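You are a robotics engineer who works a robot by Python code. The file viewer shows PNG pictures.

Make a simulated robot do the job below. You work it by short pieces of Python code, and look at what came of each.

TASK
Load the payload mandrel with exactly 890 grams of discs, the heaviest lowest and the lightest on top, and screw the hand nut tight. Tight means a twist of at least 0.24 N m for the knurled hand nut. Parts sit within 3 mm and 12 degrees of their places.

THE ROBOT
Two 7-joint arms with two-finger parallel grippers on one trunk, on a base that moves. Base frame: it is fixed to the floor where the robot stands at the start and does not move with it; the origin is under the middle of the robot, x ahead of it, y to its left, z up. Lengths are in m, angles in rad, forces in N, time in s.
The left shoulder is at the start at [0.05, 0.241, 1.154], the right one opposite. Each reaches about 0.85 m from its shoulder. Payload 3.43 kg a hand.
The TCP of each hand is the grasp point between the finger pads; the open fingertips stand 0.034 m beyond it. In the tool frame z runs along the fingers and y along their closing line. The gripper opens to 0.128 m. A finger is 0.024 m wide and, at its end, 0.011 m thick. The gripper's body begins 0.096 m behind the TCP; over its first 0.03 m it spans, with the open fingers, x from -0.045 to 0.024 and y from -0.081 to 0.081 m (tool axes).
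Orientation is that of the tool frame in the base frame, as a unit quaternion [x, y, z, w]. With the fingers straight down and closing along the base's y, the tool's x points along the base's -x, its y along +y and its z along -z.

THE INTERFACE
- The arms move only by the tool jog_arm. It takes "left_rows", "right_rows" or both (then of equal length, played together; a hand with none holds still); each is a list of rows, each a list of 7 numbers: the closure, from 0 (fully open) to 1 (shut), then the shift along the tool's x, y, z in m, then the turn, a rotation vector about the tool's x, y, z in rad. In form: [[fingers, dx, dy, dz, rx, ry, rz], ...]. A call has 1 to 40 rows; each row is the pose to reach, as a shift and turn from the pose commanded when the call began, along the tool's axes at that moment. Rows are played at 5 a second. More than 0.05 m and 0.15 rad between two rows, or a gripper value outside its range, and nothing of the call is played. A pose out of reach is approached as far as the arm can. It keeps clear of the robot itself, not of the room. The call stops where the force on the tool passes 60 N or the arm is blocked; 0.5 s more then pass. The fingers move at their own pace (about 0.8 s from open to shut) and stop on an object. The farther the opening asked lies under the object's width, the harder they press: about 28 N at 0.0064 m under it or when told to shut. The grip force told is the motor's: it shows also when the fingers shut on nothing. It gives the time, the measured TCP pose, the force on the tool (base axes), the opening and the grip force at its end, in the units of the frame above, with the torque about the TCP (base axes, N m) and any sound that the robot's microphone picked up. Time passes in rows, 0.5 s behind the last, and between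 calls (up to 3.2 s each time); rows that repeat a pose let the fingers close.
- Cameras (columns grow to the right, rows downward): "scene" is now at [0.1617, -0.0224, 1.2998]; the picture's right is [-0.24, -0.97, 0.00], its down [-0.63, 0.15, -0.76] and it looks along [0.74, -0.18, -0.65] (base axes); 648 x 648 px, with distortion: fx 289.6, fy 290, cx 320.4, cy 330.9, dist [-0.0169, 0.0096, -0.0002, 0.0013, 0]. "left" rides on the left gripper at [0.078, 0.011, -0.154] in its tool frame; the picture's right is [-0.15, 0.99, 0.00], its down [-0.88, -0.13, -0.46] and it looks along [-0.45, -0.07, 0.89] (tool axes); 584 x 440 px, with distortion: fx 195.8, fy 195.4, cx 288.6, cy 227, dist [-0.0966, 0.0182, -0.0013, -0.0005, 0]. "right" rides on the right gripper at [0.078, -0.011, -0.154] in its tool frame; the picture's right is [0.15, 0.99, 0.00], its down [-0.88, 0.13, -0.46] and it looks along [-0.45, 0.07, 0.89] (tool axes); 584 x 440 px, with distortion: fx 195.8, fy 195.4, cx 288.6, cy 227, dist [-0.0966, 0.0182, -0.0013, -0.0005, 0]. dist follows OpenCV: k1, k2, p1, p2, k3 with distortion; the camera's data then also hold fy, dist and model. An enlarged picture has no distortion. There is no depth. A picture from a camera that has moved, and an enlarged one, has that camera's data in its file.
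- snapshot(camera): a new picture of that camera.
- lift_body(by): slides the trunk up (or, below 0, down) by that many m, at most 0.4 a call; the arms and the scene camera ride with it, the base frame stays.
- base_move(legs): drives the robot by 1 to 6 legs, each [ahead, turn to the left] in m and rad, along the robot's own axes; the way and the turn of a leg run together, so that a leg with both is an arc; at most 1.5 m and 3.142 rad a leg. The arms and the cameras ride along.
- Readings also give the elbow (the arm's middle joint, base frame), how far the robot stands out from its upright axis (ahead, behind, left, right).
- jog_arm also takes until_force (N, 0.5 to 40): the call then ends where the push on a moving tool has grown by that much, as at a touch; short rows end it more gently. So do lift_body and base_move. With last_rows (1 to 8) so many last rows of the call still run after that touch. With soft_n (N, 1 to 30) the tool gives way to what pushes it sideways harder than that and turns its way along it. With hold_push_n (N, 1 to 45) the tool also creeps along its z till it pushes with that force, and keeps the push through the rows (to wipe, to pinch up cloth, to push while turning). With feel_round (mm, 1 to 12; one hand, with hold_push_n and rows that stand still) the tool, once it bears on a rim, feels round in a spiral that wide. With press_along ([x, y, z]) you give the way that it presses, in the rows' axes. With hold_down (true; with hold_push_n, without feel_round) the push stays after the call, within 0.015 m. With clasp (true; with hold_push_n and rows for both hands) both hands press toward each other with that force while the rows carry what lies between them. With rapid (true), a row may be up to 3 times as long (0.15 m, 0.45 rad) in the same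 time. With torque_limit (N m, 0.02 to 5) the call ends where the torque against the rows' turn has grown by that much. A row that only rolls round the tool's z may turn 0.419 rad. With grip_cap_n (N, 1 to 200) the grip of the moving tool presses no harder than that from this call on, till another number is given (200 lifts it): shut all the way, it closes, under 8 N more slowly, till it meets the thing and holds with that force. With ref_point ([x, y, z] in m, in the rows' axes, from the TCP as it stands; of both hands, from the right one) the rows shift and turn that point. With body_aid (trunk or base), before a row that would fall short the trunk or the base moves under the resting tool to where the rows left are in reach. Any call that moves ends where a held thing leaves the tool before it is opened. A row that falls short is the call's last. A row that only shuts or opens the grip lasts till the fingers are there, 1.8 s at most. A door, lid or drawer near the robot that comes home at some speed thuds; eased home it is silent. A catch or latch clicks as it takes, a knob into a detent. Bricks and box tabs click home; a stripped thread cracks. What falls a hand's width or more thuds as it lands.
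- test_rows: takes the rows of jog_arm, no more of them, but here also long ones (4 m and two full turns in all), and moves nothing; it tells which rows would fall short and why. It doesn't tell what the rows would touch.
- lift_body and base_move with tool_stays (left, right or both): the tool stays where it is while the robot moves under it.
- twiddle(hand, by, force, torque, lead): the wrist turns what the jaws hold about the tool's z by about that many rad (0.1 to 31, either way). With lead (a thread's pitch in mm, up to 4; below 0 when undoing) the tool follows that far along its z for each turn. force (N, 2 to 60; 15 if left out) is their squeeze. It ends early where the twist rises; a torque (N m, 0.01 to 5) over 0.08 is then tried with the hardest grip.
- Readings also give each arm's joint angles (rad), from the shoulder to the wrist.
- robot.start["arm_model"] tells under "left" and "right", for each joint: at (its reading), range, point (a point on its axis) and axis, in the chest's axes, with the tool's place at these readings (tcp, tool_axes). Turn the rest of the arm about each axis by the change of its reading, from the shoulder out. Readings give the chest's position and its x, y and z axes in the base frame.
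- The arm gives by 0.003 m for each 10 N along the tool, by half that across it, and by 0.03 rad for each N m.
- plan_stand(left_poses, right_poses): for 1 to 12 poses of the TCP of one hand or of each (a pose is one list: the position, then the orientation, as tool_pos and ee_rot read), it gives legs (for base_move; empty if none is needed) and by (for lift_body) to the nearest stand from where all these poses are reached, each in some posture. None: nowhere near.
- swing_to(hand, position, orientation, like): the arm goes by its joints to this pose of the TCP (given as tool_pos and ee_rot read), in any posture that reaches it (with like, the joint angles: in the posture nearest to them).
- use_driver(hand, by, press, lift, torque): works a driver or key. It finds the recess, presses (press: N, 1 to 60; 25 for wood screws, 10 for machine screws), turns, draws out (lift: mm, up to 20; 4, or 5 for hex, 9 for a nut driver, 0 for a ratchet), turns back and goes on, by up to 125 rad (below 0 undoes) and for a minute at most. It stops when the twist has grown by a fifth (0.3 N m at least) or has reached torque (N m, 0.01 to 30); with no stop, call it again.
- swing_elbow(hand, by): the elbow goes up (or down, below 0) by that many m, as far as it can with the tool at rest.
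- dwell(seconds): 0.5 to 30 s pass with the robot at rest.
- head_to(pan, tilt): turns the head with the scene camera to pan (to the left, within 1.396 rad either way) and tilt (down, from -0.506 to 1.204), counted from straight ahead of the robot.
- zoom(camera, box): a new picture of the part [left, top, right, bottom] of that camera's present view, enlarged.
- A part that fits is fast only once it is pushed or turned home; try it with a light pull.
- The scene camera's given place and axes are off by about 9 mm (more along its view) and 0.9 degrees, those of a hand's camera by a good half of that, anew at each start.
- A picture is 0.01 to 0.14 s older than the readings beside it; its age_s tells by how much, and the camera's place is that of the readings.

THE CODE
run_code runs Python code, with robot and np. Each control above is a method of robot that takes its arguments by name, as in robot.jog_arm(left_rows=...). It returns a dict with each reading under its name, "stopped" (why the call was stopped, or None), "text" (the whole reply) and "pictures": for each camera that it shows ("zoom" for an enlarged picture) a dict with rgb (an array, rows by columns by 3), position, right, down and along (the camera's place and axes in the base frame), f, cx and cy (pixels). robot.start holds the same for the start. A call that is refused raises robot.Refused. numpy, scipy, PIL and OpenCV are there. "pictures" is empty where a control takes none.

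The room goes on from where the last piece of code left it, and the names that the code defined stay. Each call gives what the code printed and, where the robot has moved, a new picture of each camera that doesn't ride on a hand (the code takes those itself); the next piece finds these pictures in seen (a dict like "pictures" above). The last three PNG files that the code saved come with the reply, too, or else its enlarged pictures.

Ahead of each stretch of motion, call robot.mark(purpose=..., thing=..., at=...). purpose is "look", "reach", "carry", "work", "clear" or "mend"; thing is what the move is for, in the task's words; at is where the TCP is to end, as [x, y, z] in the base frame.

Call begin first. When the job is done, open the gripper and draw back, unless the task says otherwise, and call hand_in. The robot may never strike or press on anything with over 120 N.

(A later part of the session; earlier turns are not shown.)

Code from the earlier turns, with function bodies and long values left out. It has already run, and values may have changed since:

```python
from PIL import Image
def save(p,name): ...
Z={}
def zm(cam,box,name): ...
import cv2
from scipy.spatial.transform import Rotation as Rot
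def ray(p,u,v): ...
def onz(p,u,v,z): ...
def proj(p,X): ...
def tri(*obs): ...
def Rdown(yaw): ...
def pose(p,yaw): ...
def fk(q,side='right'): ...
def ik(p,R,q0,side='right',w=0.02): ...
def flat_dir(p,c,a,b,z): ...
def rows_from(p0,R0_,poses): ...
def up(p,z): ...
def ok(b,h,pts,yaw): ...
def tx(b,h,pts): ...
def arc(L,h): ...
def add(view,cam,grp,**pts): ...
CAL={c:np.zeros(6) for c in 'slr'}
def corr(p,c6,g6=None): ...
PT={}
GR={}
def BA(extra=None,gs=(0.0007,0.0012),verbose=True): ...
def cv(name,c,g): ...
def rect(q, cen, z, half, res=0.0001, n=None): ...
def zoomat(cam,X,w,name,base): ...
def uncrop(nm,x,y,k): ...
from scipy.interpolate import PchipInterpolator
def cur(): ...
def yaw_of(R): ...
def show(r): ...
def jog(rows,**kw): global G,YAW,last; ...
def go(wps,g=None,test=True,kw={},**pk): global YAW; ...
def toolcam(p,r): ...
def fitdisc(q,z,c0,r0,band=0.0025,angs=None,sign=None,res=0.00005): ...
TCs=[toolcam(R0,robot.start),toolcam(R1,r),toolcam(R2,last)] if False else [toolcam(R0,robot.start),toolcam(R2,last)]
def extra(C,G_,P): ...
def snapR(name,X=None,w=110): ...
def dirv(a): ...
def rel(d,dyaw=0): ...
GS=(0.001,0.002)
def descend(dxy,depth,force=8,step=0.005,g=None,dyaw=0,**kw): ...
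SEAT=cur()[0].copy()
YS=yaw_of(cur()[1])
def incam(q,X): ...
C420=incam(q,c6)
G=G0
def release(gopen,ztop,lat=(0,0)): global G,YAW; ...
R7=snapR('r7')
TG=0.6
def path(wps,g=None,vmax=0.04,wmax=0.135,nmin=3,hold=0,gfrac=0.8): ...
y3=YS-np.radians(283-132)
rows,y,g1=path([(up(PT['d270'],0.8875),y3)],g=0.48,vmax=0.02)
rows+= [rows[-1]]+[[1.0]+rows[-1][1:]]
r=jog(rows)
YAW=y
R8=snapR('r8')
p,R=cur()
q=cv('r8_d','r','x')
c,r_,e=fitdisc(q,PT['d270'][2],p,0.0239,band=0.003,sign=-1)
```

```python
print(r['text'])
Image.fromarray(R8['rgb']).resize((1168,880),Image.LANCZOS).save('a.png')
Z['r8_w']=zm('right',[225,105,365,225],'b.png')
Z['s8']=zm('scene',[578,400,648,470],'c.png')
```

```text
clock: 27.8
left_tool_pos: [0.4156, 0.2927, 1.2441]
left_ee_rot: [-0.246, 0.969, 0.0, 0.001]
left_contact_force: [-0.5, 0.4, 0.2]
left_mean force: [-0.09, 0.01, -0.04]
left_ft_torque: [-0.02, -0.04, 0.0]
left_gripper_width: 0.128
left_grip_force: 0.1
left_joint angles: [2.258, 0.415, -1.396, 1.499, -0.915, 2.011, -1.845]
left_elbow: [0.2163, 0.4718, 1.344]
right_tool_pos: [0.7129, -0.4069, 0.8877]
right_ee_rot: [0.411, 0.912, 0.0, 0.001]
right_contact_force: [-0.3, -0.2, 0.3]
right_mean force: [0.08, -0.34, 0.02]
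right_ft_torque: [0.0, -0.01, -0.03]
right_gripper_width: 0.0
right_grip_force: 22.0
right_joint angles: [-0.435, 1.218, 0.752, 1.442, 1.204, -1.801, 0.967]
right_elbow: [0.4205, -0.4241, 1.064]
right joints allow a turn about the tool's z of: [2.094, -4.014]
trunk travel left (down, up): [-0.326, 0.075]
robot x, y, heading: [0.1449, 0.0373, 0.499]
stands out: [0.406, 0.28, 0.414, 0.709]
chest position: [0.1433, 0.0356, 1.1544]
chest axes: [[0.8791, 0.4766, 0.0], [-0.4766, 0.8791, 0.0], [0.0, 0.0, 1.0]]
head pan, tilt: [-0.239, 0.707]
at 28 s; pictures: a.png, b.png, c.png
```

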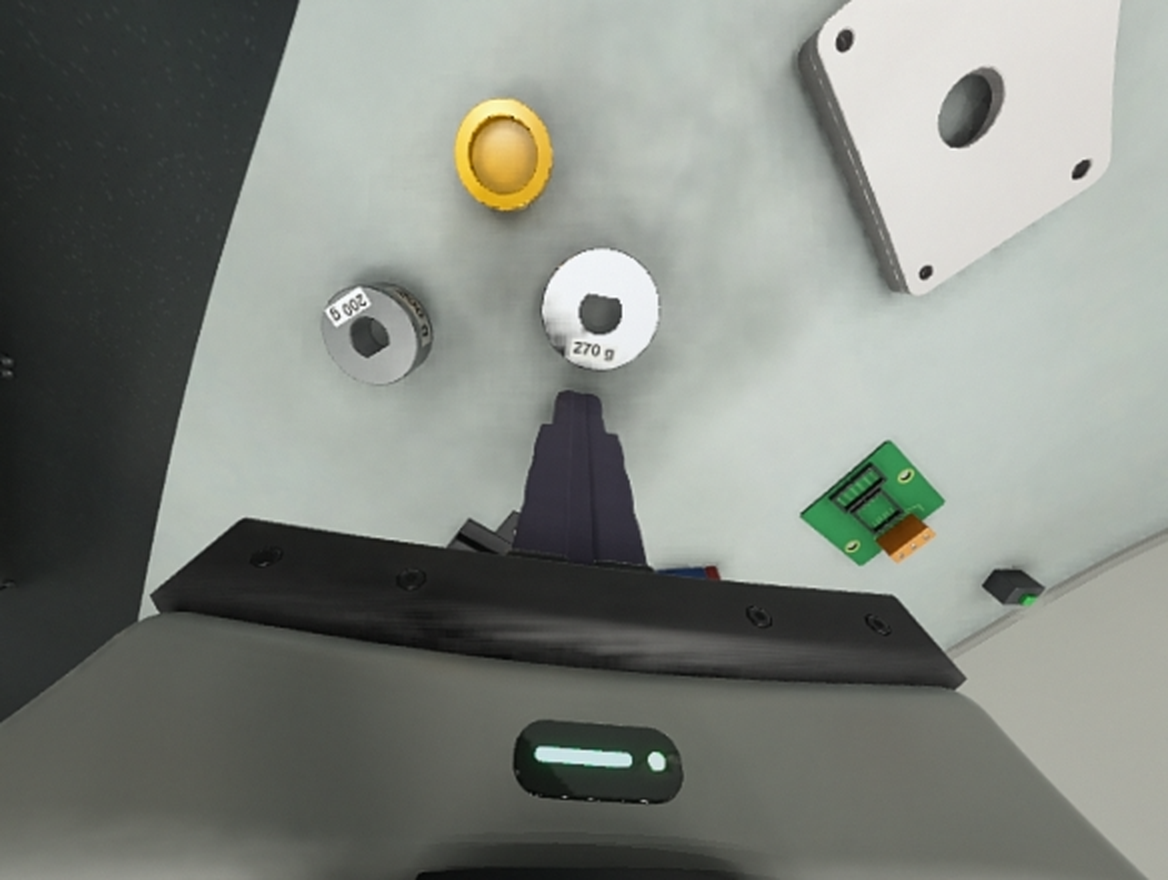

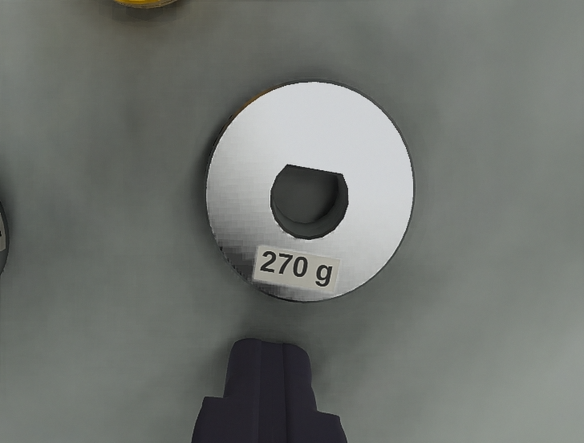

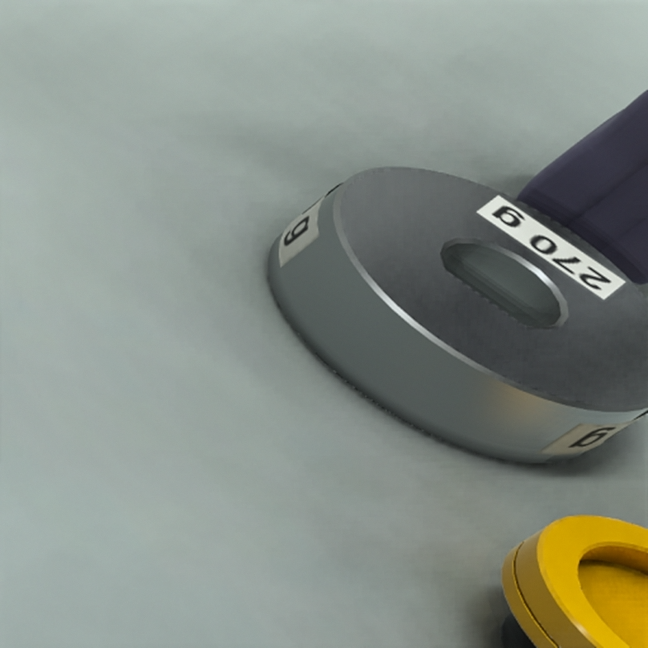

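```python
q=cv('r8_w','r','x'); c0=onz(q,310,199,0.8675)
c,r_,e=fitdisc(q,0.8675,c0,0.0239,band=0.003,sign=-1); cb,rb,eb=fitdisc(q,0.8675,c,0.0091,band=0.0012,angs=np.arange(190,435,3),sign=1)
print(c,r_,e,cb,rb,'tool',R.inv().apply(c-p),TCs[-1]['position'])
Image.fromarray(rect(q,c,0.8675,0.025,0.00008)).save('a.png')
zoomat('right',PT['d200'],80,'r8_200',R8); q2=cv('r8_200','r','x')
print('200',fitdisc(q2,0.8672,PT['d200'],0.0091,band=0.0025,angs=np.arange(45,290,3),sign=1),PT['d200'])
print('yellow',onz(corr(R8,CAL['r']),504/2,152/2,0.8699),PT['yel'])
# fingertip centre seen with shut jaws
qf=cv('r8_d','r','x'); zt=p[2]-0.034
print('tip corners',[R.inv().apply(onz(qf,u,v,zt)-p) for u,v in [(310,124),(243,122),(372,138)]])
c270=c
```

```text
[ 0.6812 -0.3667  0.8675] 0.024083262414355024 6.124146436901554e-05 [ 0.6812 -0.3667  0.8675] 0.009135479935256648 tool [0.0512 0.0029 0.0201] [ 0.076  -0.0113 -0.1555]
200 (array([ 0.6242, -0.45  ,  0.8672]), np.float64(0.009184413480745442), 4.776510084295461e-05) [ 0.6247 -0.451   0.8669]
yellow [ 0.6147 -0.3579  0.8699] [ 0.6151 -0.3601  0.8695]
tip corners [array([0.0109, 0.0005, 0.034 ]), array([ 0.0096, -0.0096,  0.034 ]), array([0.0101, 0.0101, 0.034 ])]
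at 28 s; pictures: a.png
```

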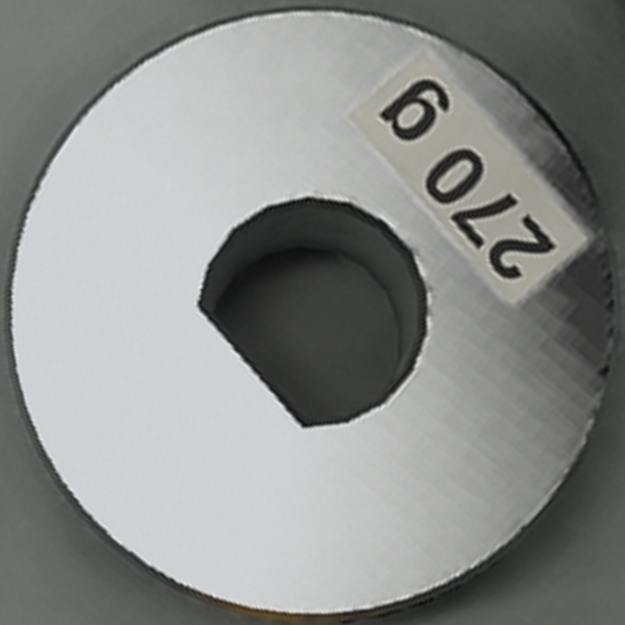

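```python
robot.mark(purpose='mend',thing='270 g disc',at=[float(c270[0]),float(c270[1]),0.8867])
g=0.48; d=np.array([0.0515,0.0024,0.001])
rows=[[g,0,0,0,0,0,0]]+[[g]+list(map(float,d*t))+[0,0,0] for t in (0.1,0.3,0.55,0.8,0.95,1.0)]
r=jog(rows)
R9=snapR('r9'); p,R=cur(); save(zoomat('right',p+[0,0,-0.02],110,'r9_d',R9),'a.png')
q=cv('r9_d','r','x'); c,r_,e=fitdisc(q,0.8675,p,0.024,band=0.003,sign=-1); print(c,r_,e,R.inv().apply(c-p),incam(q,c),C420)
```

```text
t 30.2 stopped None p [0.6821, -0.3679, 0.8873] yaw -0.845 zax [ 0.0045  0.0002 -1.    ] F [0.6, -0.3, 0.4] T [0.02, -0.01, -0.01] w 0.0665 grip 0.1
  q [-0.55, 1.143, 0.841, 1.677, 1.22, -1.838, 1.121] elbow [0.3966, -0.4308, 1.0488] chest [0.1437, 0.0359, 1.1554]
  > right joints allow a turn about the tool's z of: [1.92, -4.189]
[ 0.6808 -0.366   0.8675] 0.023979773411983634 2.8189305010244137e-05 [0.0023 0.0002 0.0198] [-0.0008 -0.0143  0.1811] [-0.0007 -0.0126  0.182 ]
at 30 s; pictures: scene, a.png
```

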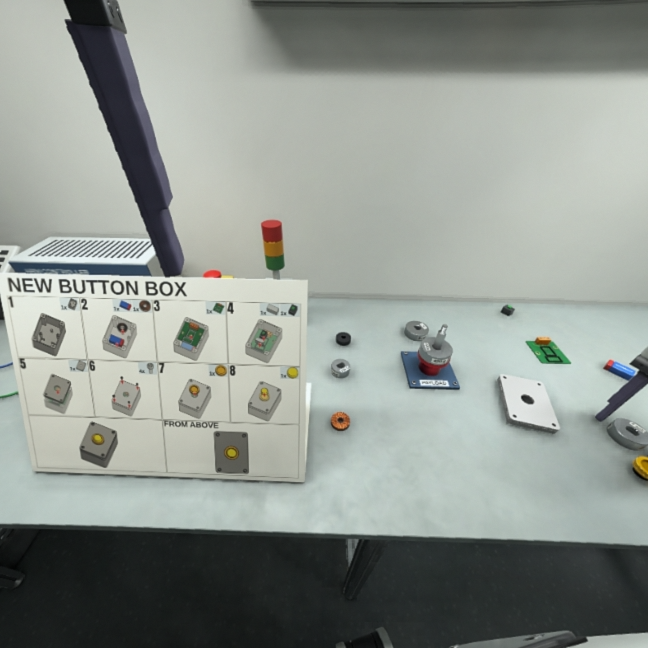

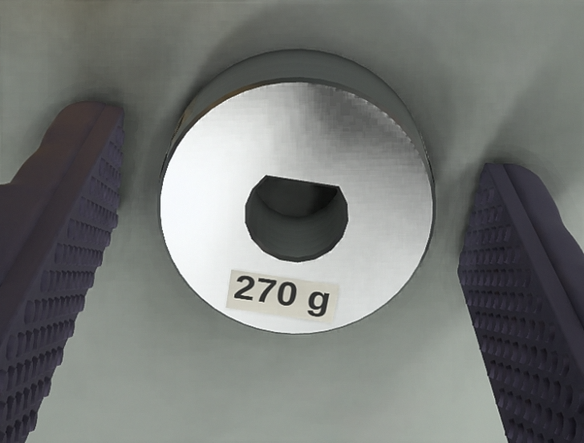

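```python
TC=dict(position=np.mean([t['position'] for t in TCs],0),right=np.mean([t['right'] for t in TCs],0),down=np.mean([t['down'] for t in TCs],0),along=np.mean([t['along'] for t in TCs],0))
print(TC, np.std([t['position'] for t in TCs],0))
def tcam(p):
    q=dict(p); q.update(TC); return corr(q,CAL['r'])
qt=tcam(Z['r9_d'])
fc=np.array([onz(qt,u,v,0.034) for u,v in [(124,106),(120,222),(489,165),(460,268)]]); print(fc,fc.mean(0))
ct,r_,e=fitdisc(qt,0.0197,[0.002,0,0],0.024,band=0.003,sign=-1); print('disc in tool',ct,r_)
print('420 in tool',fitdisc(tcam(Z['r6_d']),0.0200,[0.002,0,0],0.0295,band=0.003,angs=np.r_[45:135:3,225:315:3],sign=-1))
off=ct-fc.mean(0); print(off)
```

```text
{'position': array([ 0.0771, -0.0115, -0.1542]), 'right': array([0.146 , 0.9893, 0.0007]), 'down': array([-0.8802,  0.1303, -0.4564]), 'along': array([-0.4516,  0.066 ,  0.8898])} [0.0012 0.0009 0.0005]
[[ 0.0129 -0.034   0.034 ]
 [-0.0103 -0.0331  0.034 ]
 [ 0.012   0.0343  0.034 ]
 [-0.0098  0.0338  0.034 ]] [0.0012 0.0003 0.034 ]
disc in tool [ 0.0025 -0.0006  0.0197] 0.023962006573312898
420 in tool (array([ 0.0005, -0.0002,  0.02  ]), np.float64(0.029589224779839208), 2.6352185534126576e-05)
[ 0.0012 -0.0008 -0.0143]
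at 30 s; pictures: none, as the robot has not moved
```

```python
def cl(w): return float(1-w/0.128)
s=[0.002,-0.0006,0.0007,0,0,0]
rows=[[cl(w)]+s for w in (0.060,0.054,0.0505,0.047,0.043,0.043,0.043)]
r=jog(rows)
R10=snapR('r10'); p,R=cur(); save(zoomat('right',p+[0,0,-0.02],90,'r10_d',R10),'a.png')
ct,r_,e=fitdisc(tcam(Z['r10_d']),0.0193,[0.001,0,0],0.024,band=0.003,sign=-1); print('disc in tool',ct,r_,e)
```

```text
t 32.1 stopped None p [0.6807, -0.367, 0.8857] yaw -0.845 zax [ 0.0045  0.0002 -1.    ] F [0.0, -0.4, 0.0] T [-0.02, -0.04, 0.05] w 0.0491 grip 27.5
  q [-0.55, 1.138, 0.845, 1.684, 1.218, -1.84, 1.122] elbow [0.3958, -0.4274, 1.0471] chest [0.1438, 0.0359, 1.1554]
  > right joints allow a turn about the tool's z of: [1.92, -4.189]
disc in tool [ 0.0005 -0.0002  0.0193] 0.024043111068596718 2.635472402100908e-05
at 32 s; pictures: scene, a.png
```

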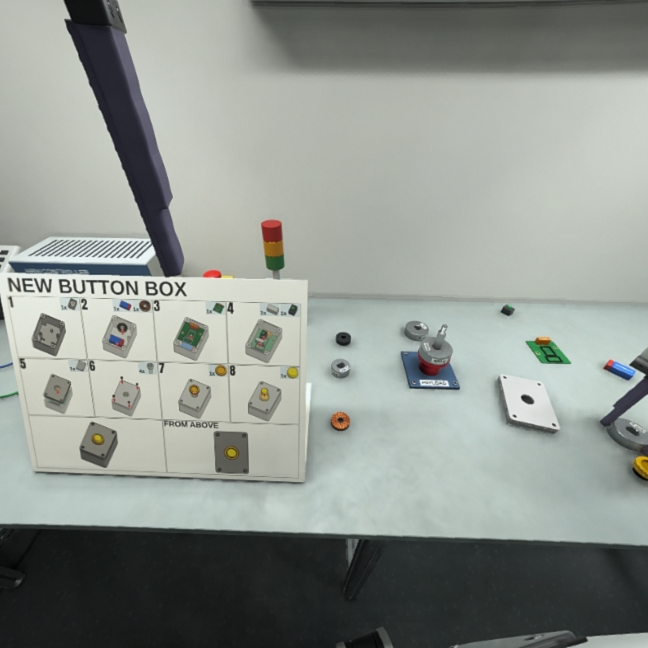

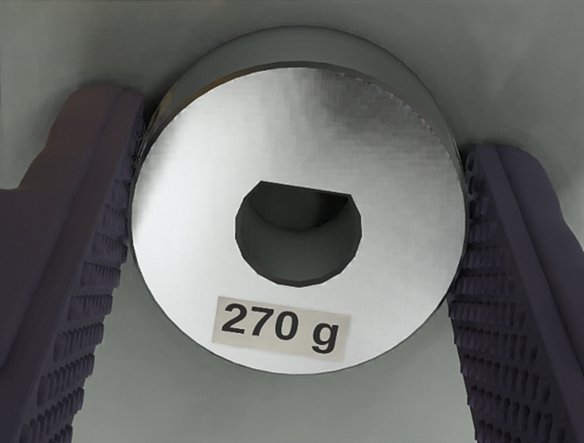

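```python
def flat_angle(q,c,a0,res=0.00004):
    """normal direction (deg) of the bore's flat from the top edge; a0 = guess in deg"""
    g=cv2.GaussianBlur(cv2.cvtColor(np.ascontiguousarray(q['rgb']),cv2.COLOR_RGB2GRAY).astype('float32'),(0,0),0.7)
    n=dirv(np.radians(a0)); t=dirv(np.radians(a0+90)); ss=np.linspace(-.0048,.0048,33); rr=np.arange(0.0052,0.0078,res)
    X=c[None,None,:]+ss[:,None,None]*t+rr[None,:,None]*n; uv=proj(q,X.reshape(-1,3)).astype('float32')
    I=cv2.remap(g,uv[:,0].reshape(33,-1),uv[:,1].reshape(33,-1),cv2.INTER_CUBIC); d=np.gradient(I,axis=1)
    w=np.maximum(d-0.5*d.max(1,keepdims=True),0); e=(w*rr).sum(1)/w.sum(1); k,b=np.polyfit(ss,e,1)
    return a0-np.degrees(np.arctan(k)),b
a420=flat_angle(tcam(Z['r5_d']),np.array([.0005,-.0002,.02]),0); a270=flat_angle(tcam(Z['r10_d']),ct,0); print(a420,a270)
YP=YS+np.radians(a270[0]-a420[0]); print(YS,YP)   # tool angles count the other way round than yaw
print('world check',flat_angle(cv('r10_d','r','x'),fitdisc(cv('r10_d','r','x'),.8675,p,.024,sign=-1)[0],131),np.degrees(YAW),np.degrees(yaw_of(R)))
over=np.array(up(SEAT,1.019)); over[:2]=[0.7507,-0.0383]
p,R=cur(); y0=yaw_of(R)
wps=[(up(p,0.92),y0),(up(p+(over-p)*0.45,1.0),y0+1.2),(up(p+(over-p)*0.8,1.026),YP-0.45),(over,YP)]
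rows,y,g1=path(wps,vmax=0.03,hold=1); print(len(rows),robot.test_rows(right_rows=rows)['text'])
```

```text
(np.float64(-0.42046807575759926), np.float64(0.006590704332742952)) (np.float64(0.41603901512832037), np.float64(0.006686314379053683))
1.7933601319433052 1.807959934895544
world check (np.float64(131.08706876716747), np.float64(0.006654085010857738)) -48.24803329262416 -48.413968698979005
25 every row is in reach
at 32 s; pictures: scene
```

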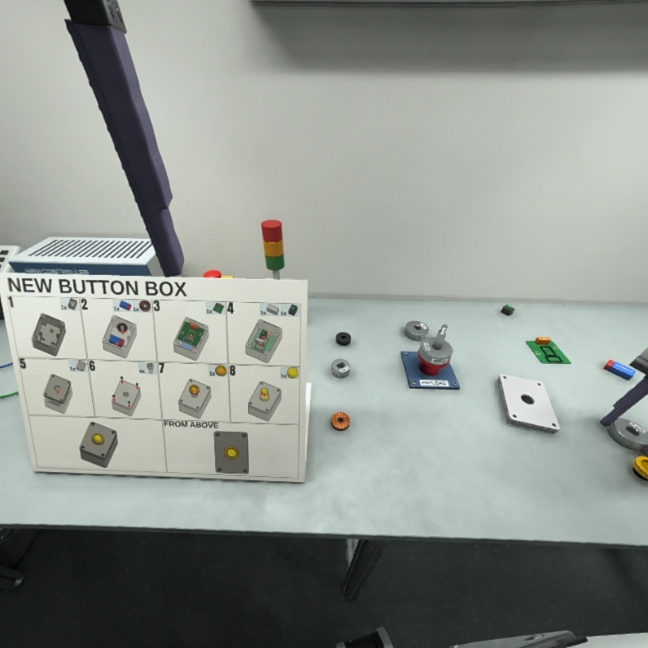

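```python
robot.mark(purpose='carry',thing='270 g disc',at=[0.7507,-0.0383,0.957])
YP=1.806
wps=[(up(p,0.92),y0),(up(p+(over-p)*0.45,1.005),y0+1.25),(up(p+(over-p)*0.85,1.034),YP-0.35),(over+[0,0,0.001],YP)]
r=go(wps,vmax=0.03,hold=2)
R11=snapR('r11'); p,R=cur(); save(zoomat('right',p+[0,0,-0.02],90,'r11_d',R11),'b.png')
Z['r11_p']=zm('right',[190,100,350,220],'a.png')
Z['r11_lid']=zm('right',[310,0,430,100],'c.png')
print(fitdisc(tcam(Z['r11_d']),0.0193,[0.001,0,0],0.024,band=0.003,angs=np.arange(70,290,3),sign=-1))
for k in ('sBR','sFR','d330'): print(k,proj(cv('r11_p','r','x'),PT[k]))
```

```text
t 37.4 stopped None p [0.7508, -0.0396, 1.0189] yaw 1.8018 zax [ 0.0031 -0.0025 -1.    ] F [0.4, 0.1, -2.7] T [0.0, -0.04, -0.04] w 0.0491 grip 27.7
  q [-0.937, 2.243, 0.953, 1.497, 1.953, -1.508, -0.838] elbow [0.5653, -0.2712, 1.2673] chest [0.1439, 0.0358, 1.1552]
  > right joints allow a turn about the tool's z of: [4.014, -2.094]
(array([ 0.0006, -0.0002,  0.0193]), np.float64(0.02407578559633231), 1.5317000842493544e-05)
sBR [[283.4486 187.3027]]
sFR [[472.3396 219.2067]]
d330 [[ 93.1148 260.2869]]
at 37 s; pictures: scene, b.png, a.png, c.png
```

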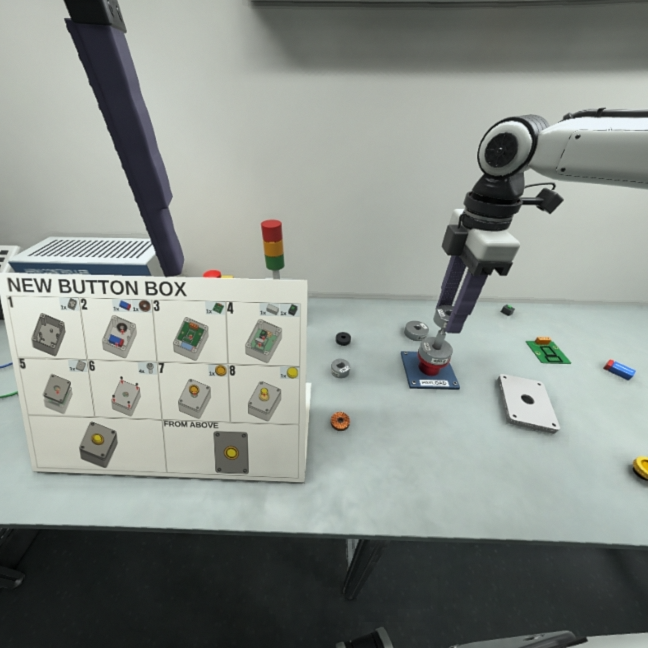

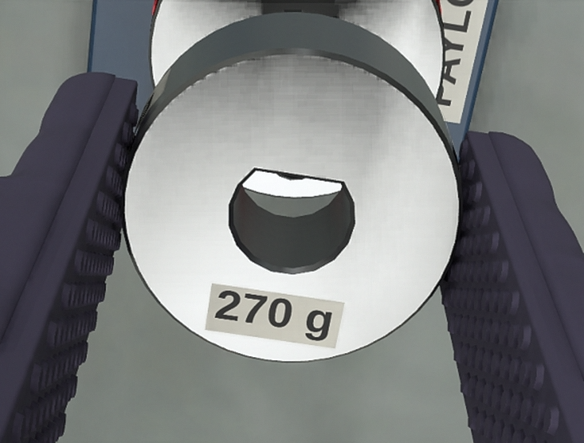

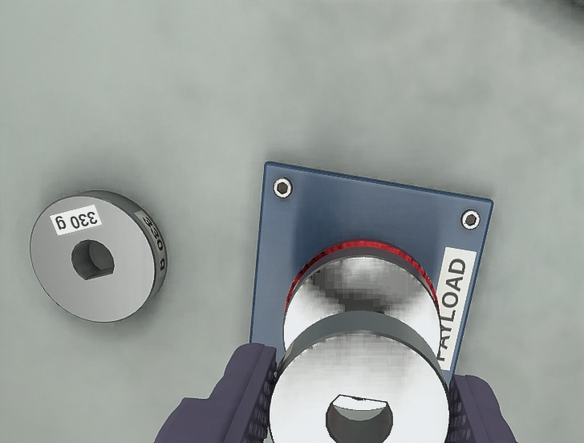

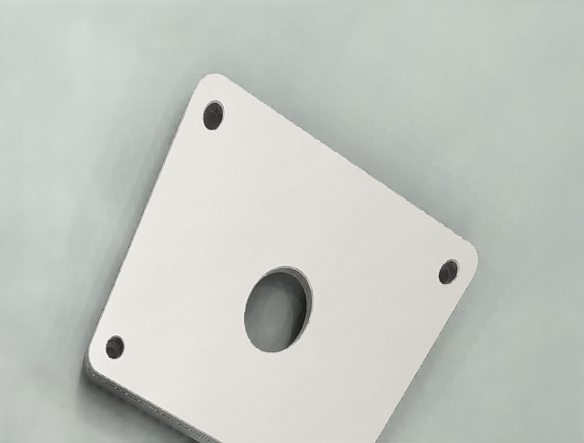

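```python
add('r11_p','r','r11',sBR=(282,187.5),sFR=(471,219.5),d330=(92.5,260.5))
add('r11_lid','r','r11',lFR=(213,115),lNR=(449,272),lFL=(115,347),lid=(278.5,309))
BA(extra,gs=GS,verbose=False); print(GR['r11'],GR['r5'],PT['tip'],CAL['r'])
def held(name,g,ztool,r0_,angs=np.arange(70,290,3)):
    qt=tcam(Z[name]); ct,r_,e=fitdisc(qt,ztool,[0.001,0,0],r0_,band=0.003,angs=angs,sign=-1)
    ic=incam(qt,ct); q=cv(name,'r',g); return q['position']+ic[0]*q['right']+ic[1]*q['down']+ic[2]*q['along']
c5=held('r5_d','r5',0.02,0.0296); c11=held('r11_d','r11',0.0193,0.024)
print('420 then',PT['tip']-c5,'270 now',PT['tip']-c11)
q=cv('r11_d','r','r11'); print('flat',flat_angle(q,c11,-77),flat_angle(cv('r5_d','r','r5'),c5,-77))
d=PT['sBL']-PT['sFL']; print(np.degrees(np.arctan2(d[1],d[0]))-90)
print('420 rim',fitdisc(q,0.9176,PT['tip'],0.0296,band=0.002,angs=np.r_[-25:10:2,190:225:2,95:112:2],sign=-1))
```

```text
[-0.0002 -0.0001  0.001  -0.0008  0.0006  0.0001] [ 0.0007  0.0001 -0.0006  0.0005 -0.001  -0.0007] [ 0.7511 -0.0396  0.9718] [ 0.0012  0.0008  0.008  -0.0069 -0.0013 -0.0079]
420 then [ 0.0007  0.0008 -0.0251] 270 now [-0.0007  0.001  -0.0279]
flat (np.float64(-77.04350385321233), np.float64(0.006640470261108493)) (np.float64(-76.85643553708799), np.float64(0.006681920437578776))
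-77.01905806067639
420 rim (array([ 0.751 , -0.0392,  0.9176]), np.float64(0.02944981351270806), 5.403472497245501e-05)
at 37 s; pictures: none, as the robot has not moved
```

```python
r=descend([-0.0007,0.0007],0.067)
R12=snapR('r12'); p,R=cur(); save(zoomat('right',p+[0,0,-0.02],110,'r12_d',R12),'b.png')
Z['s12_m']=zm('scene',[395,305,485,395],'c.png')
```

```text
t 41.0 stopped stopped in row 14 (right hand): the force on the tool changed by as much as was asked; the commanded pose now lies on the row's line, as far along as the tool got p [0.7502, -0.0381, 0.9565] yaw 1.8074 zax [ 0.  0. -1.] F [-0.1, 0.0, -2.0] T [0.01, 0.0, 0.0] w 0.0491 grip 27.7
  q [-0.955, 2.272, 0.778, 1.548, 1.974, -1.306, -0.845] elbow [0.5691, -0.2661, 1.2631] chest [0.1439, 0.0359, 1.155]
  > right joints allow a turn about the tool's z of: [4.014, -2.094]
  > stopped in row 14 (right hand): the force on the tool changed by as much as was asked; the commanded pose now lies on the row's line, as far along as the tool got
went [-0.0006  0.0015 -0.0624]
at 41 s; pictures: scene, b.png, c.png
```

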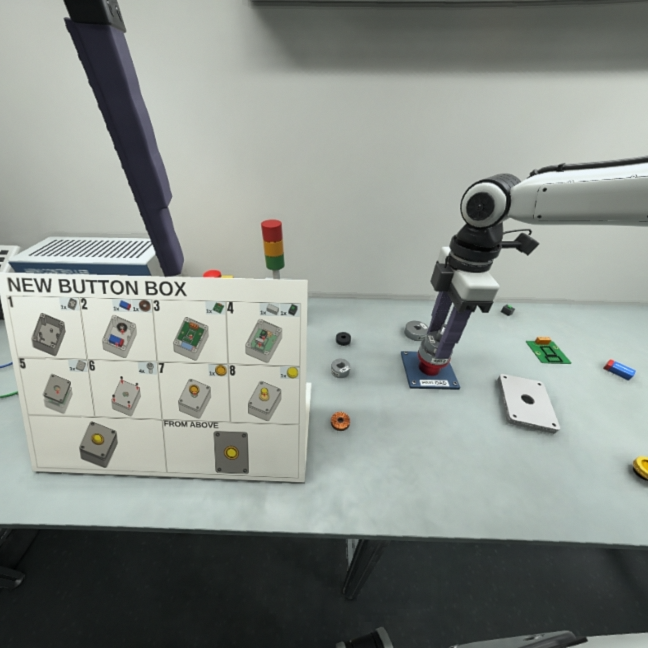

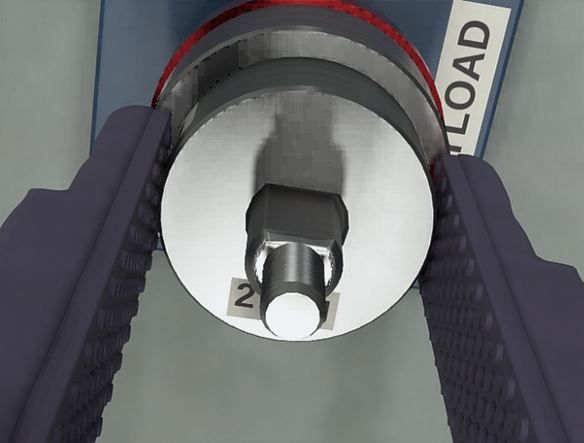

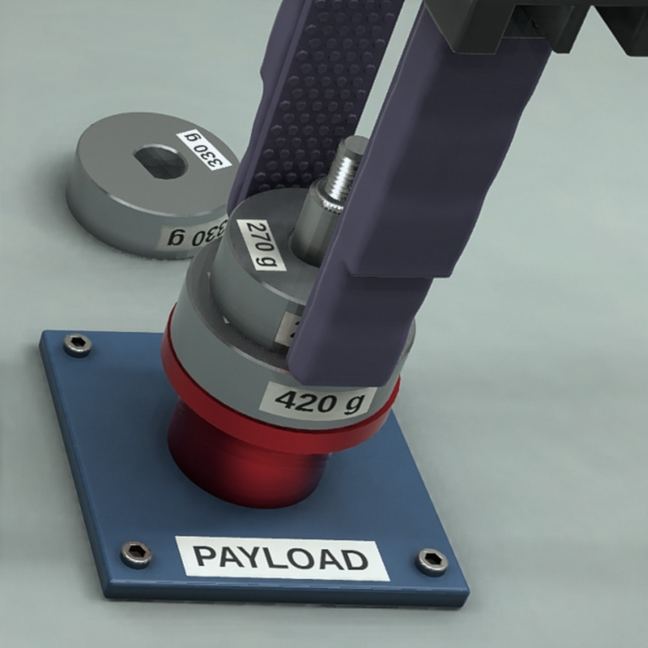

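```python
SEAT2=cur()[0].copy(); p,R=cur()
y5=np.radians(-13.2+90); y6=np.radians(13)
D=PT['d200']; top=np.array(up(p+[0,-0.012,0],1.018))
def lin(a,b,t,z): return up(np.array(a)+(np.array(b)-np.array(a))*t,z)
ps=[(0,top,Rdown(YP)),(0,lin(top,D,.25,1.015),Rdown(1.7)),(0,lin(top,D,.5,.99),Rdown(1.55)),(0,lin(top,D,.75,.96),Rdown(1.45)),(0,up(D,.935),Rdown(y5)),(0,up(D,.886),Rdown(y5)),(0,up(D,.915),Rdown(y5)),(0,lin(D,p,.25,.96),Rdown(1.1)),(0,lin(D,p,.5,1.0),Rdown(.8)),(0,lin(D,p,.85,1.034),Rdown(.4)),(0,up(p,1.02),Rdown(y6)),(0,up(p,.976),Rdown(y6))]
print(robot.test_rows(right_rows=rows_from(p,R,ps))['text'])
```

```text
every row is in reach
at 41 s; pictures: scene
```

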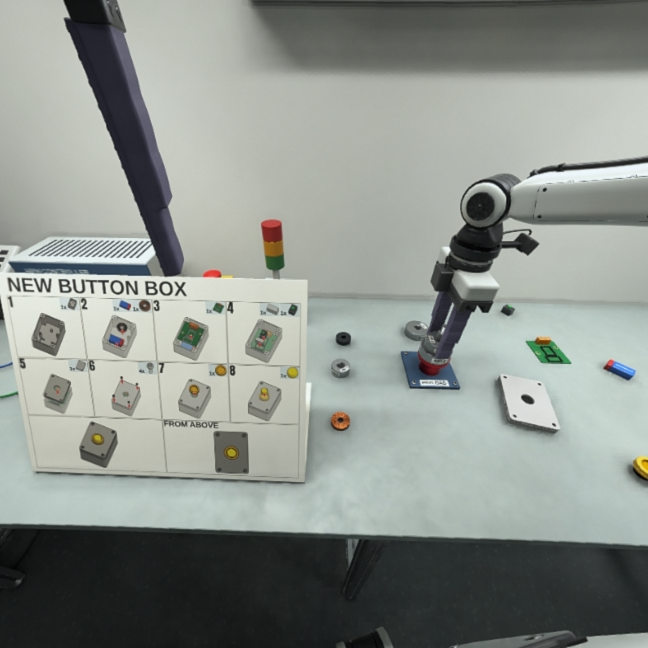

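```python
robot.mark(purpose='clear',thing='270 g disc',at=list(map(float,top)))
release(cl(0.064),1.018,(0.0,-0.012))
p,R=cur()
robot.mark(purpose='reach',thing='200 g disc',at=[float(D[0]),float(D[1]),0.886])
r=go([(lin(p,D,.3,1.012),1.68),(lin(p,D,.75,.96),1.45),(up(D,0.925),y5)],g=cl(0.062),vmax=0.04,hold=2)
R13=snapR('r13'); Image.fromarray(R13['rgb']).resize((1168,880),Image.LANCZOS).save('a.png')
save(zoomat('right',D,110,'r13_d',R13),'b.png')
Z['s13_m']=zm('scene',[395,305,485,395],'c.png')
p,R=cur(); q=cv('r13_d','r','x'); c,r_,e=fitdisc(q,0.8674,D,0.021,band=0.003,sign=-1); print(c,r_,e,flat_angle(q,c,-13))
ct,r_,e=fitdisc(tcam(Z['r13_d']),p[2]-0.8674,[0,0,0],0.021,band=0.004,sign=-1); print('tool',ct,r_,e, p+R.apply(ct))
```

```text
t 42.9 stopped None p [0.7483, -0.0503, 1.0188] yaw 1.8074 zax [-0.0016  0.0012 -1.    ] F [-0.1, 0.2, 0.9] T [0.01, -0.02, 0.0] w 0.064 grip 0.1
  q [-0.833, 2.251, 0.796, 1.524, 2.019, -1.447, -0.883] elbow [0.5535, -0.2794, 1.2805] chest [0.1438, 0.0359, 1.1551]
  > right joints allow a turn about the tool's z of: [4.014, -2.094]
t 45.9 stopped None p [0.6261, -0.4522, 0.9273] yaw 1.3382 zax [-0.0012  0.0016 -1.    ] F [0.1, -0.6, -0.3] T [-0.01, -0.02, 0.02] w 0.0623 grip 0.1
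  q [-0.84, 1.038, 1.29, 1.658, 1.236, -1.957, -1.3] elbow [0.3441, -0.4452, 1.0557] chest [0.1438, 0.036, 1.1554]
  > right joints allow a turn about the tool's z of: [4.189, -1.745]
[ 0.624  -0.4505  0.8674] 0.02093904907553416 3.499795760034986e-05 (np.float64(-13.430342304253177), np.float64(0.006631829449735081))
tool [-0.0012  0.0014  0.0599] 0.021094924326646874 3.801850756027063e-05 [ 0.6249 -0.4506  0.8674]
at 46 s; pictures: scene, a.png, b.png, c.png
```

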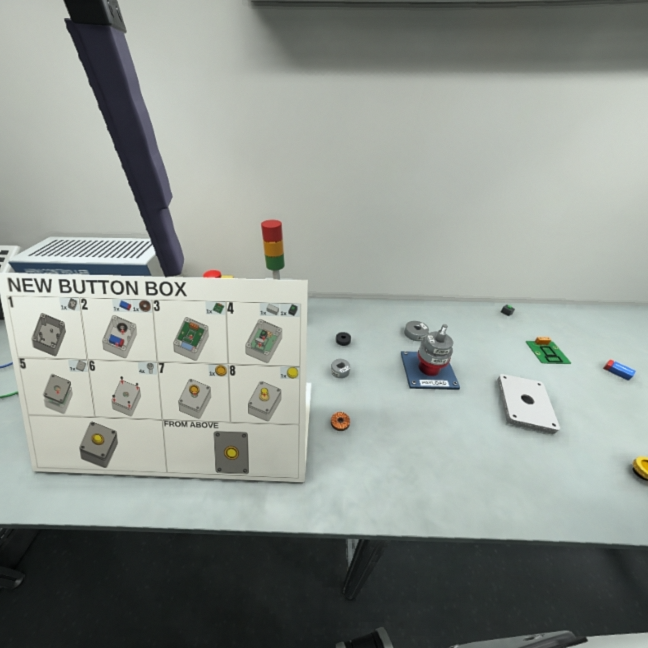

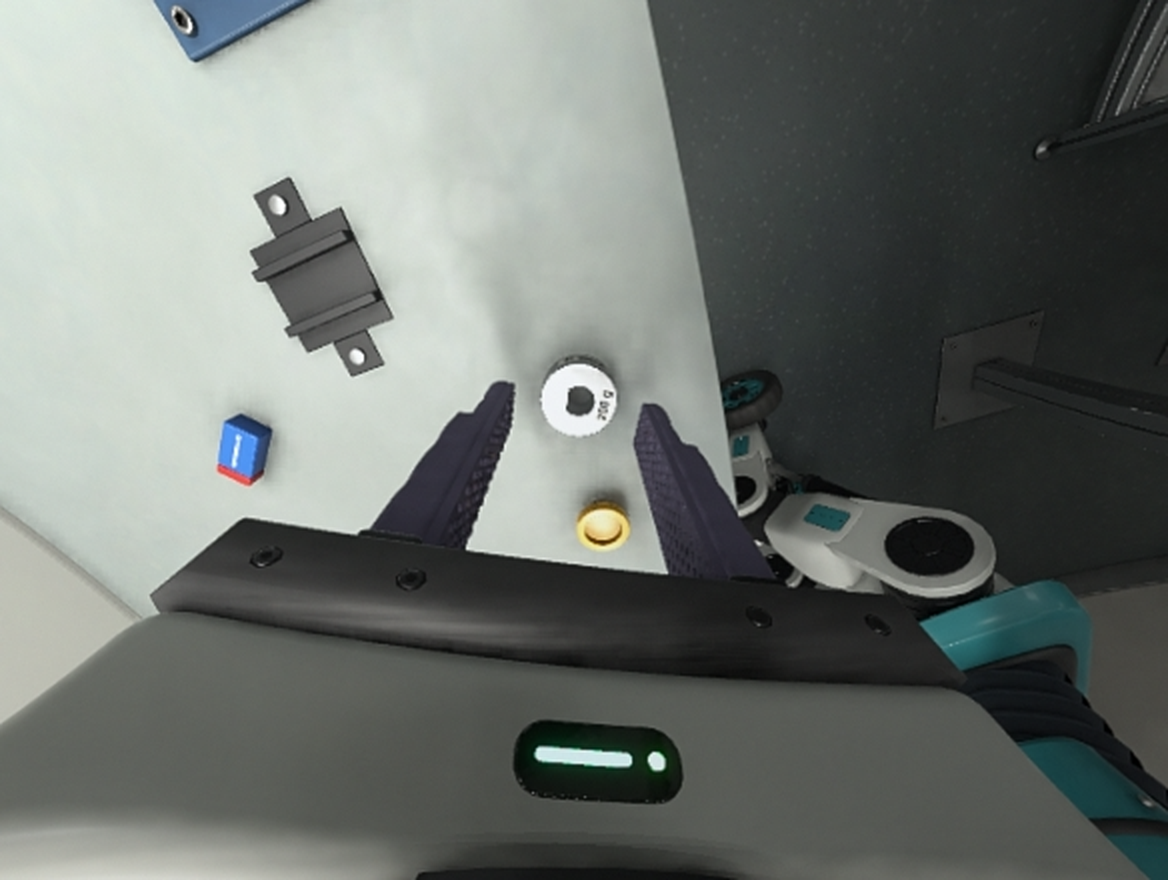

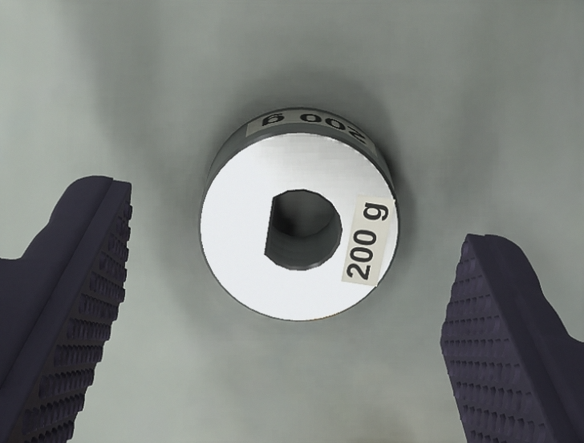

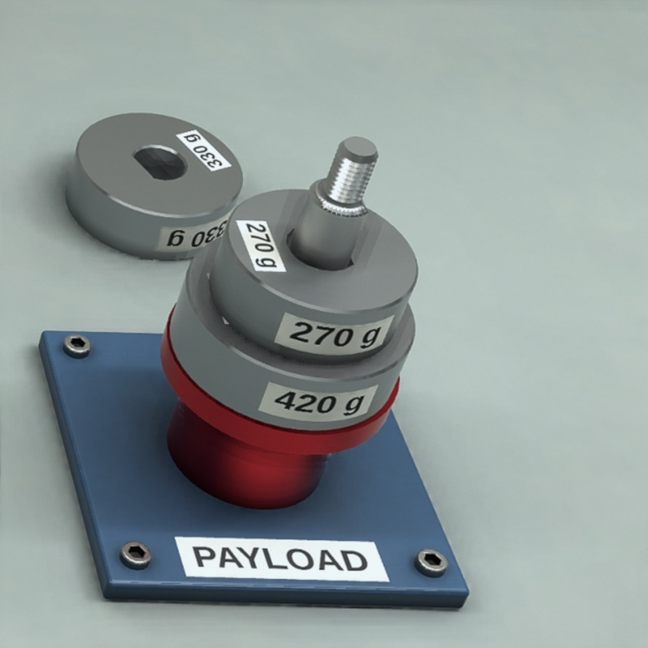

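```python
tg=p+R.apply(ct-[0.0005,-0.0002,0]); tg[2]=0.8862
rows,y,g1=path([(tg,y5-0.003)],g=cl(0.057),vmax=0.02)
rows+=[[cl(w)]+rows[-1][1:] for w in (0.053,0.048,0.0445,0.041,0.037,0.037,0.037)]
r=jog(rows); YAW=y
R14=snapR('r14'); p,R=cur(); save(zoomat('right',p+[0,0,-0.02],90,'r14_d',R14),'a.png')
for zt in (0.0185,0.0195):
    ct,r_,e=fitdisc(tcam(Z['r14_d']),zt,[0.001,0,0],0.021,band=0.003,sign=-1); print('disc in tool',ct,r_,e)
print(flat_angle(tcam(Z['r14_d']),ct,-90))
```

```text
t 49.3 stopped None p [0.6245, -0.4469, 0.8851] yaw 1.3398 zax [-0.0019 -0.0041 -1.    ] F [0.3, 0.4, 0.0] T [0.04, 0.0, 0.02] w 0.0426 grip 27.0
  q [-0.831, 0.99, 1.182, 1.676, 1.201, -1.855, -1.293] elbow [0.3343, -0.4418, 1.0468] chest [0.1438, 0.0359, 1.1554]
  > right joints allow a turn about the tool's z of: [4.363, -1.745]
disc in tool [ 0.0022 -0.0001  0.0185] 0.021080261889097434 2.6452472730519386e-05
disc in tool [ 0.0018 -0.0001  0.0195] 0.021209385511339163 2.7604926695285262e-05
(np.float64(-89.87296440920656), np.float64(0.006733263416533385))
at 49 s; pictures: scene, a.png
```

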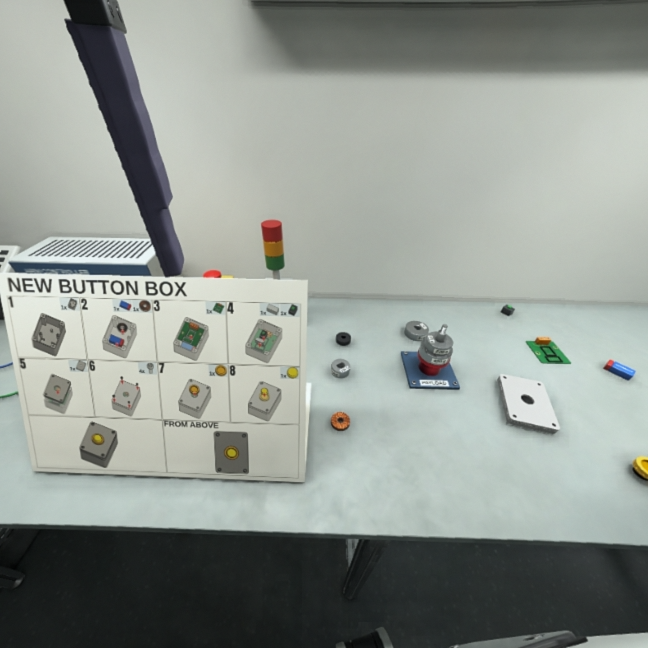

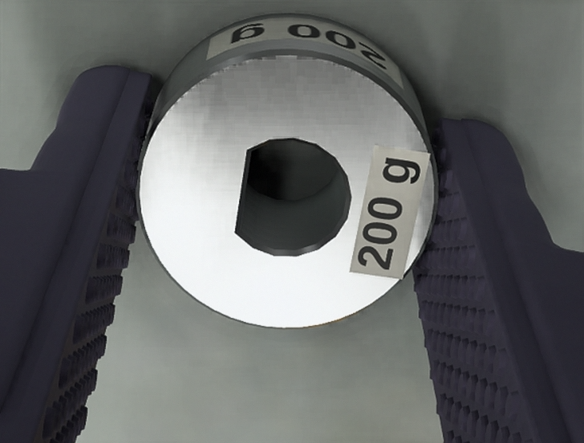

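```python
y6=0.229; over=np.array([0.7533,-0.0383,1.0175]); p,R=cur(); y0=yaw_of(R)
robot.mark(purpose='carry',thing='200 g disc',at=[0.7533,-0.0383,0.975])
wps=[(up(p,0.915),y0),(lin(p,over,.25,.962),1.1),(lin(p,over,.5,1.0),.8),(lin(p,over,.87,1.031),.36),(over,y6)]
r=go(wps,vmax=0.03,hold=2)
R15=snapR('r15'); p,R=cur(); save(zoomat('right',p+[0,0,-0.02],90,'r15_d',R15),'b.png')
Z['r15_p']=zm('right',[210,100,370,220],'a.png')
Image.fromarray(R15['rgb']).resize((1168,880),Image.LANCZOS).save('c.png')
print(fitdisc(tcam(Z['r15_d']),0.0176,[0.002,0,0],0.021,band=0.003,angs=np.arange(70,290,3),sign=-1))
for k in ('sFL','sFR'): print(k,proj(cv('r15_p','r','x'),PT[k]))
```

```text
t 53.6 stopped None p [0.7519, -0.0395, 1.0163] yaw 0.2306 zax [-0.0024  0.0037 -1.    ] F [-0.3, 0.0, -2.4] T [0.02, -0.05, 0.05] w 0.0426 grip 27.5
  q [-0.927, 2.248, 0.925, 1.494, 1.969, -1.492, 0.723] elbow [0.5633, -0.2745, 1.2732] chest [0.1439, 0.0358, 1.1553]
  > right joints allow a turn about the tool's z of: [2.443, -3.665]
(array([ 0.0016, -0.0002,  0.0176]), np.float64(0.02098671783835318), 0.00024691855268030825)
sFL [[395.0253 217.962 ]]
sFR [[204.7722 186.4751]]
at 54 s; pictures: scene, b.png, a.png, c.png
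```

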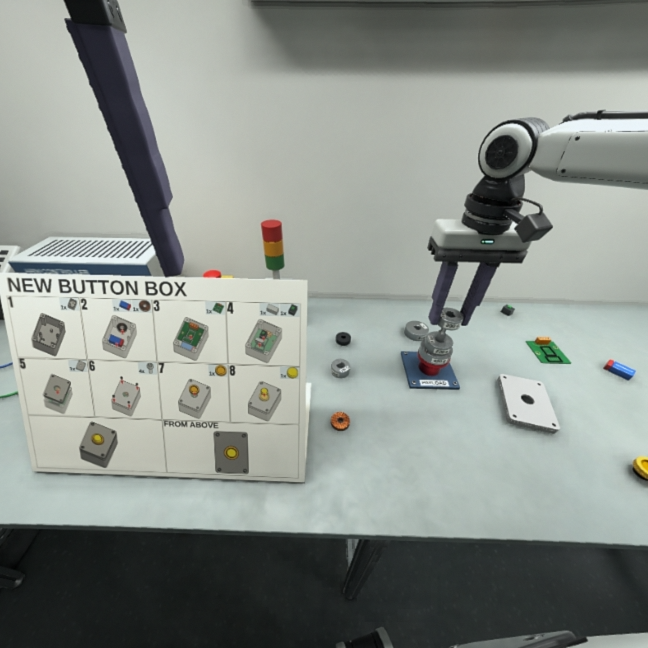

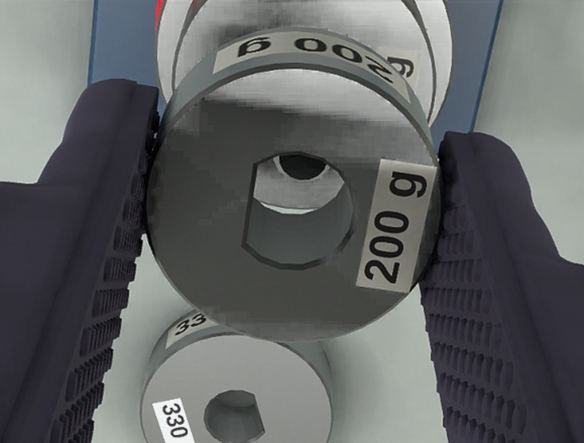

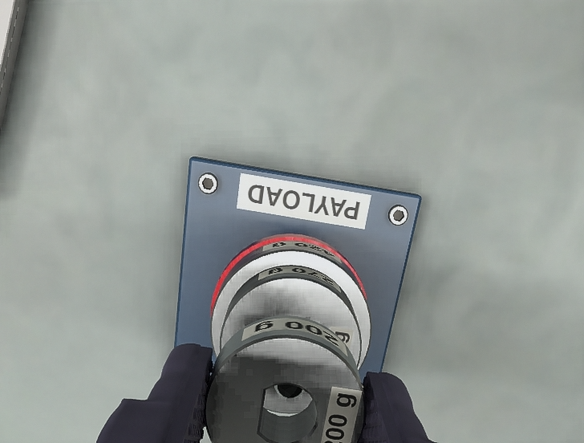

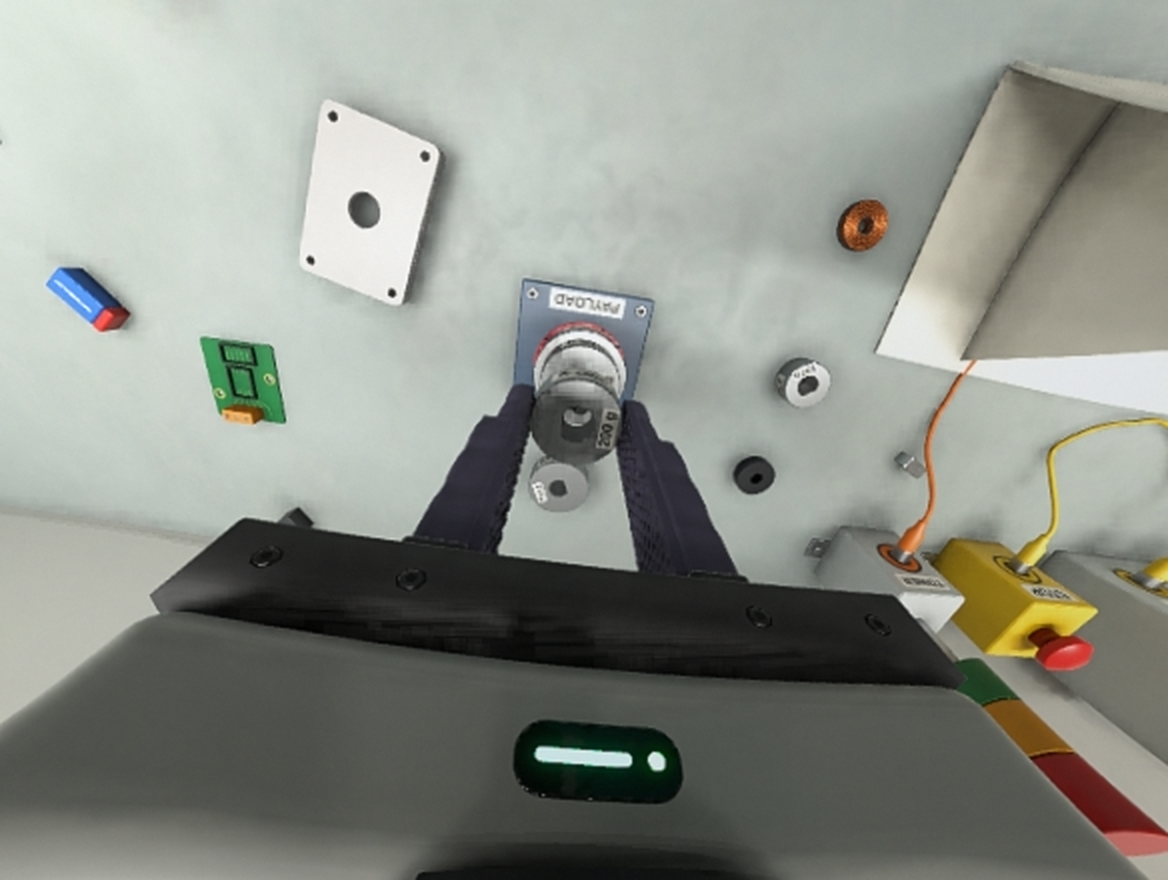

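```python
a=rect(tcam(Z['r14_d']),[0.0026,0],0.0176,0.034,0.00012); b=rect(tcam(Z['r15_d']),[0.0026,0],0.0176,0.034,0.00012)
Image.fromarray(np.hstack([a,b])).save('a.png')
Z['r15_lid']=zm('right',[135,40,245,160],'b.png')
Z['r15_n']=zm('right',[350,90,460,255],'c.png')
for k in ('lid','lFL','lNL','lNR','lFR'): print(k,proj(cv('r15_lid','r','x'),PT[k]))
for k in ('coil','d150','nut'): print(k,proj(cv('r15_n','r','x'),PT[k]))
```

```text
lid [[274.7955 254.3913]]
lFL [[329.4879 397.4938]]
lNL [[374.3797 163.8466]]
lNR [[209.3003  80.0501]]
lFR [[186.7901 336.3016]]
coil [[359.2325  73.3261]]
d150 [[270.9459 285.8161]]
nut [[203.8548 400.5345]]
at 54 s; pictures: a.png, b.png, c.png
```

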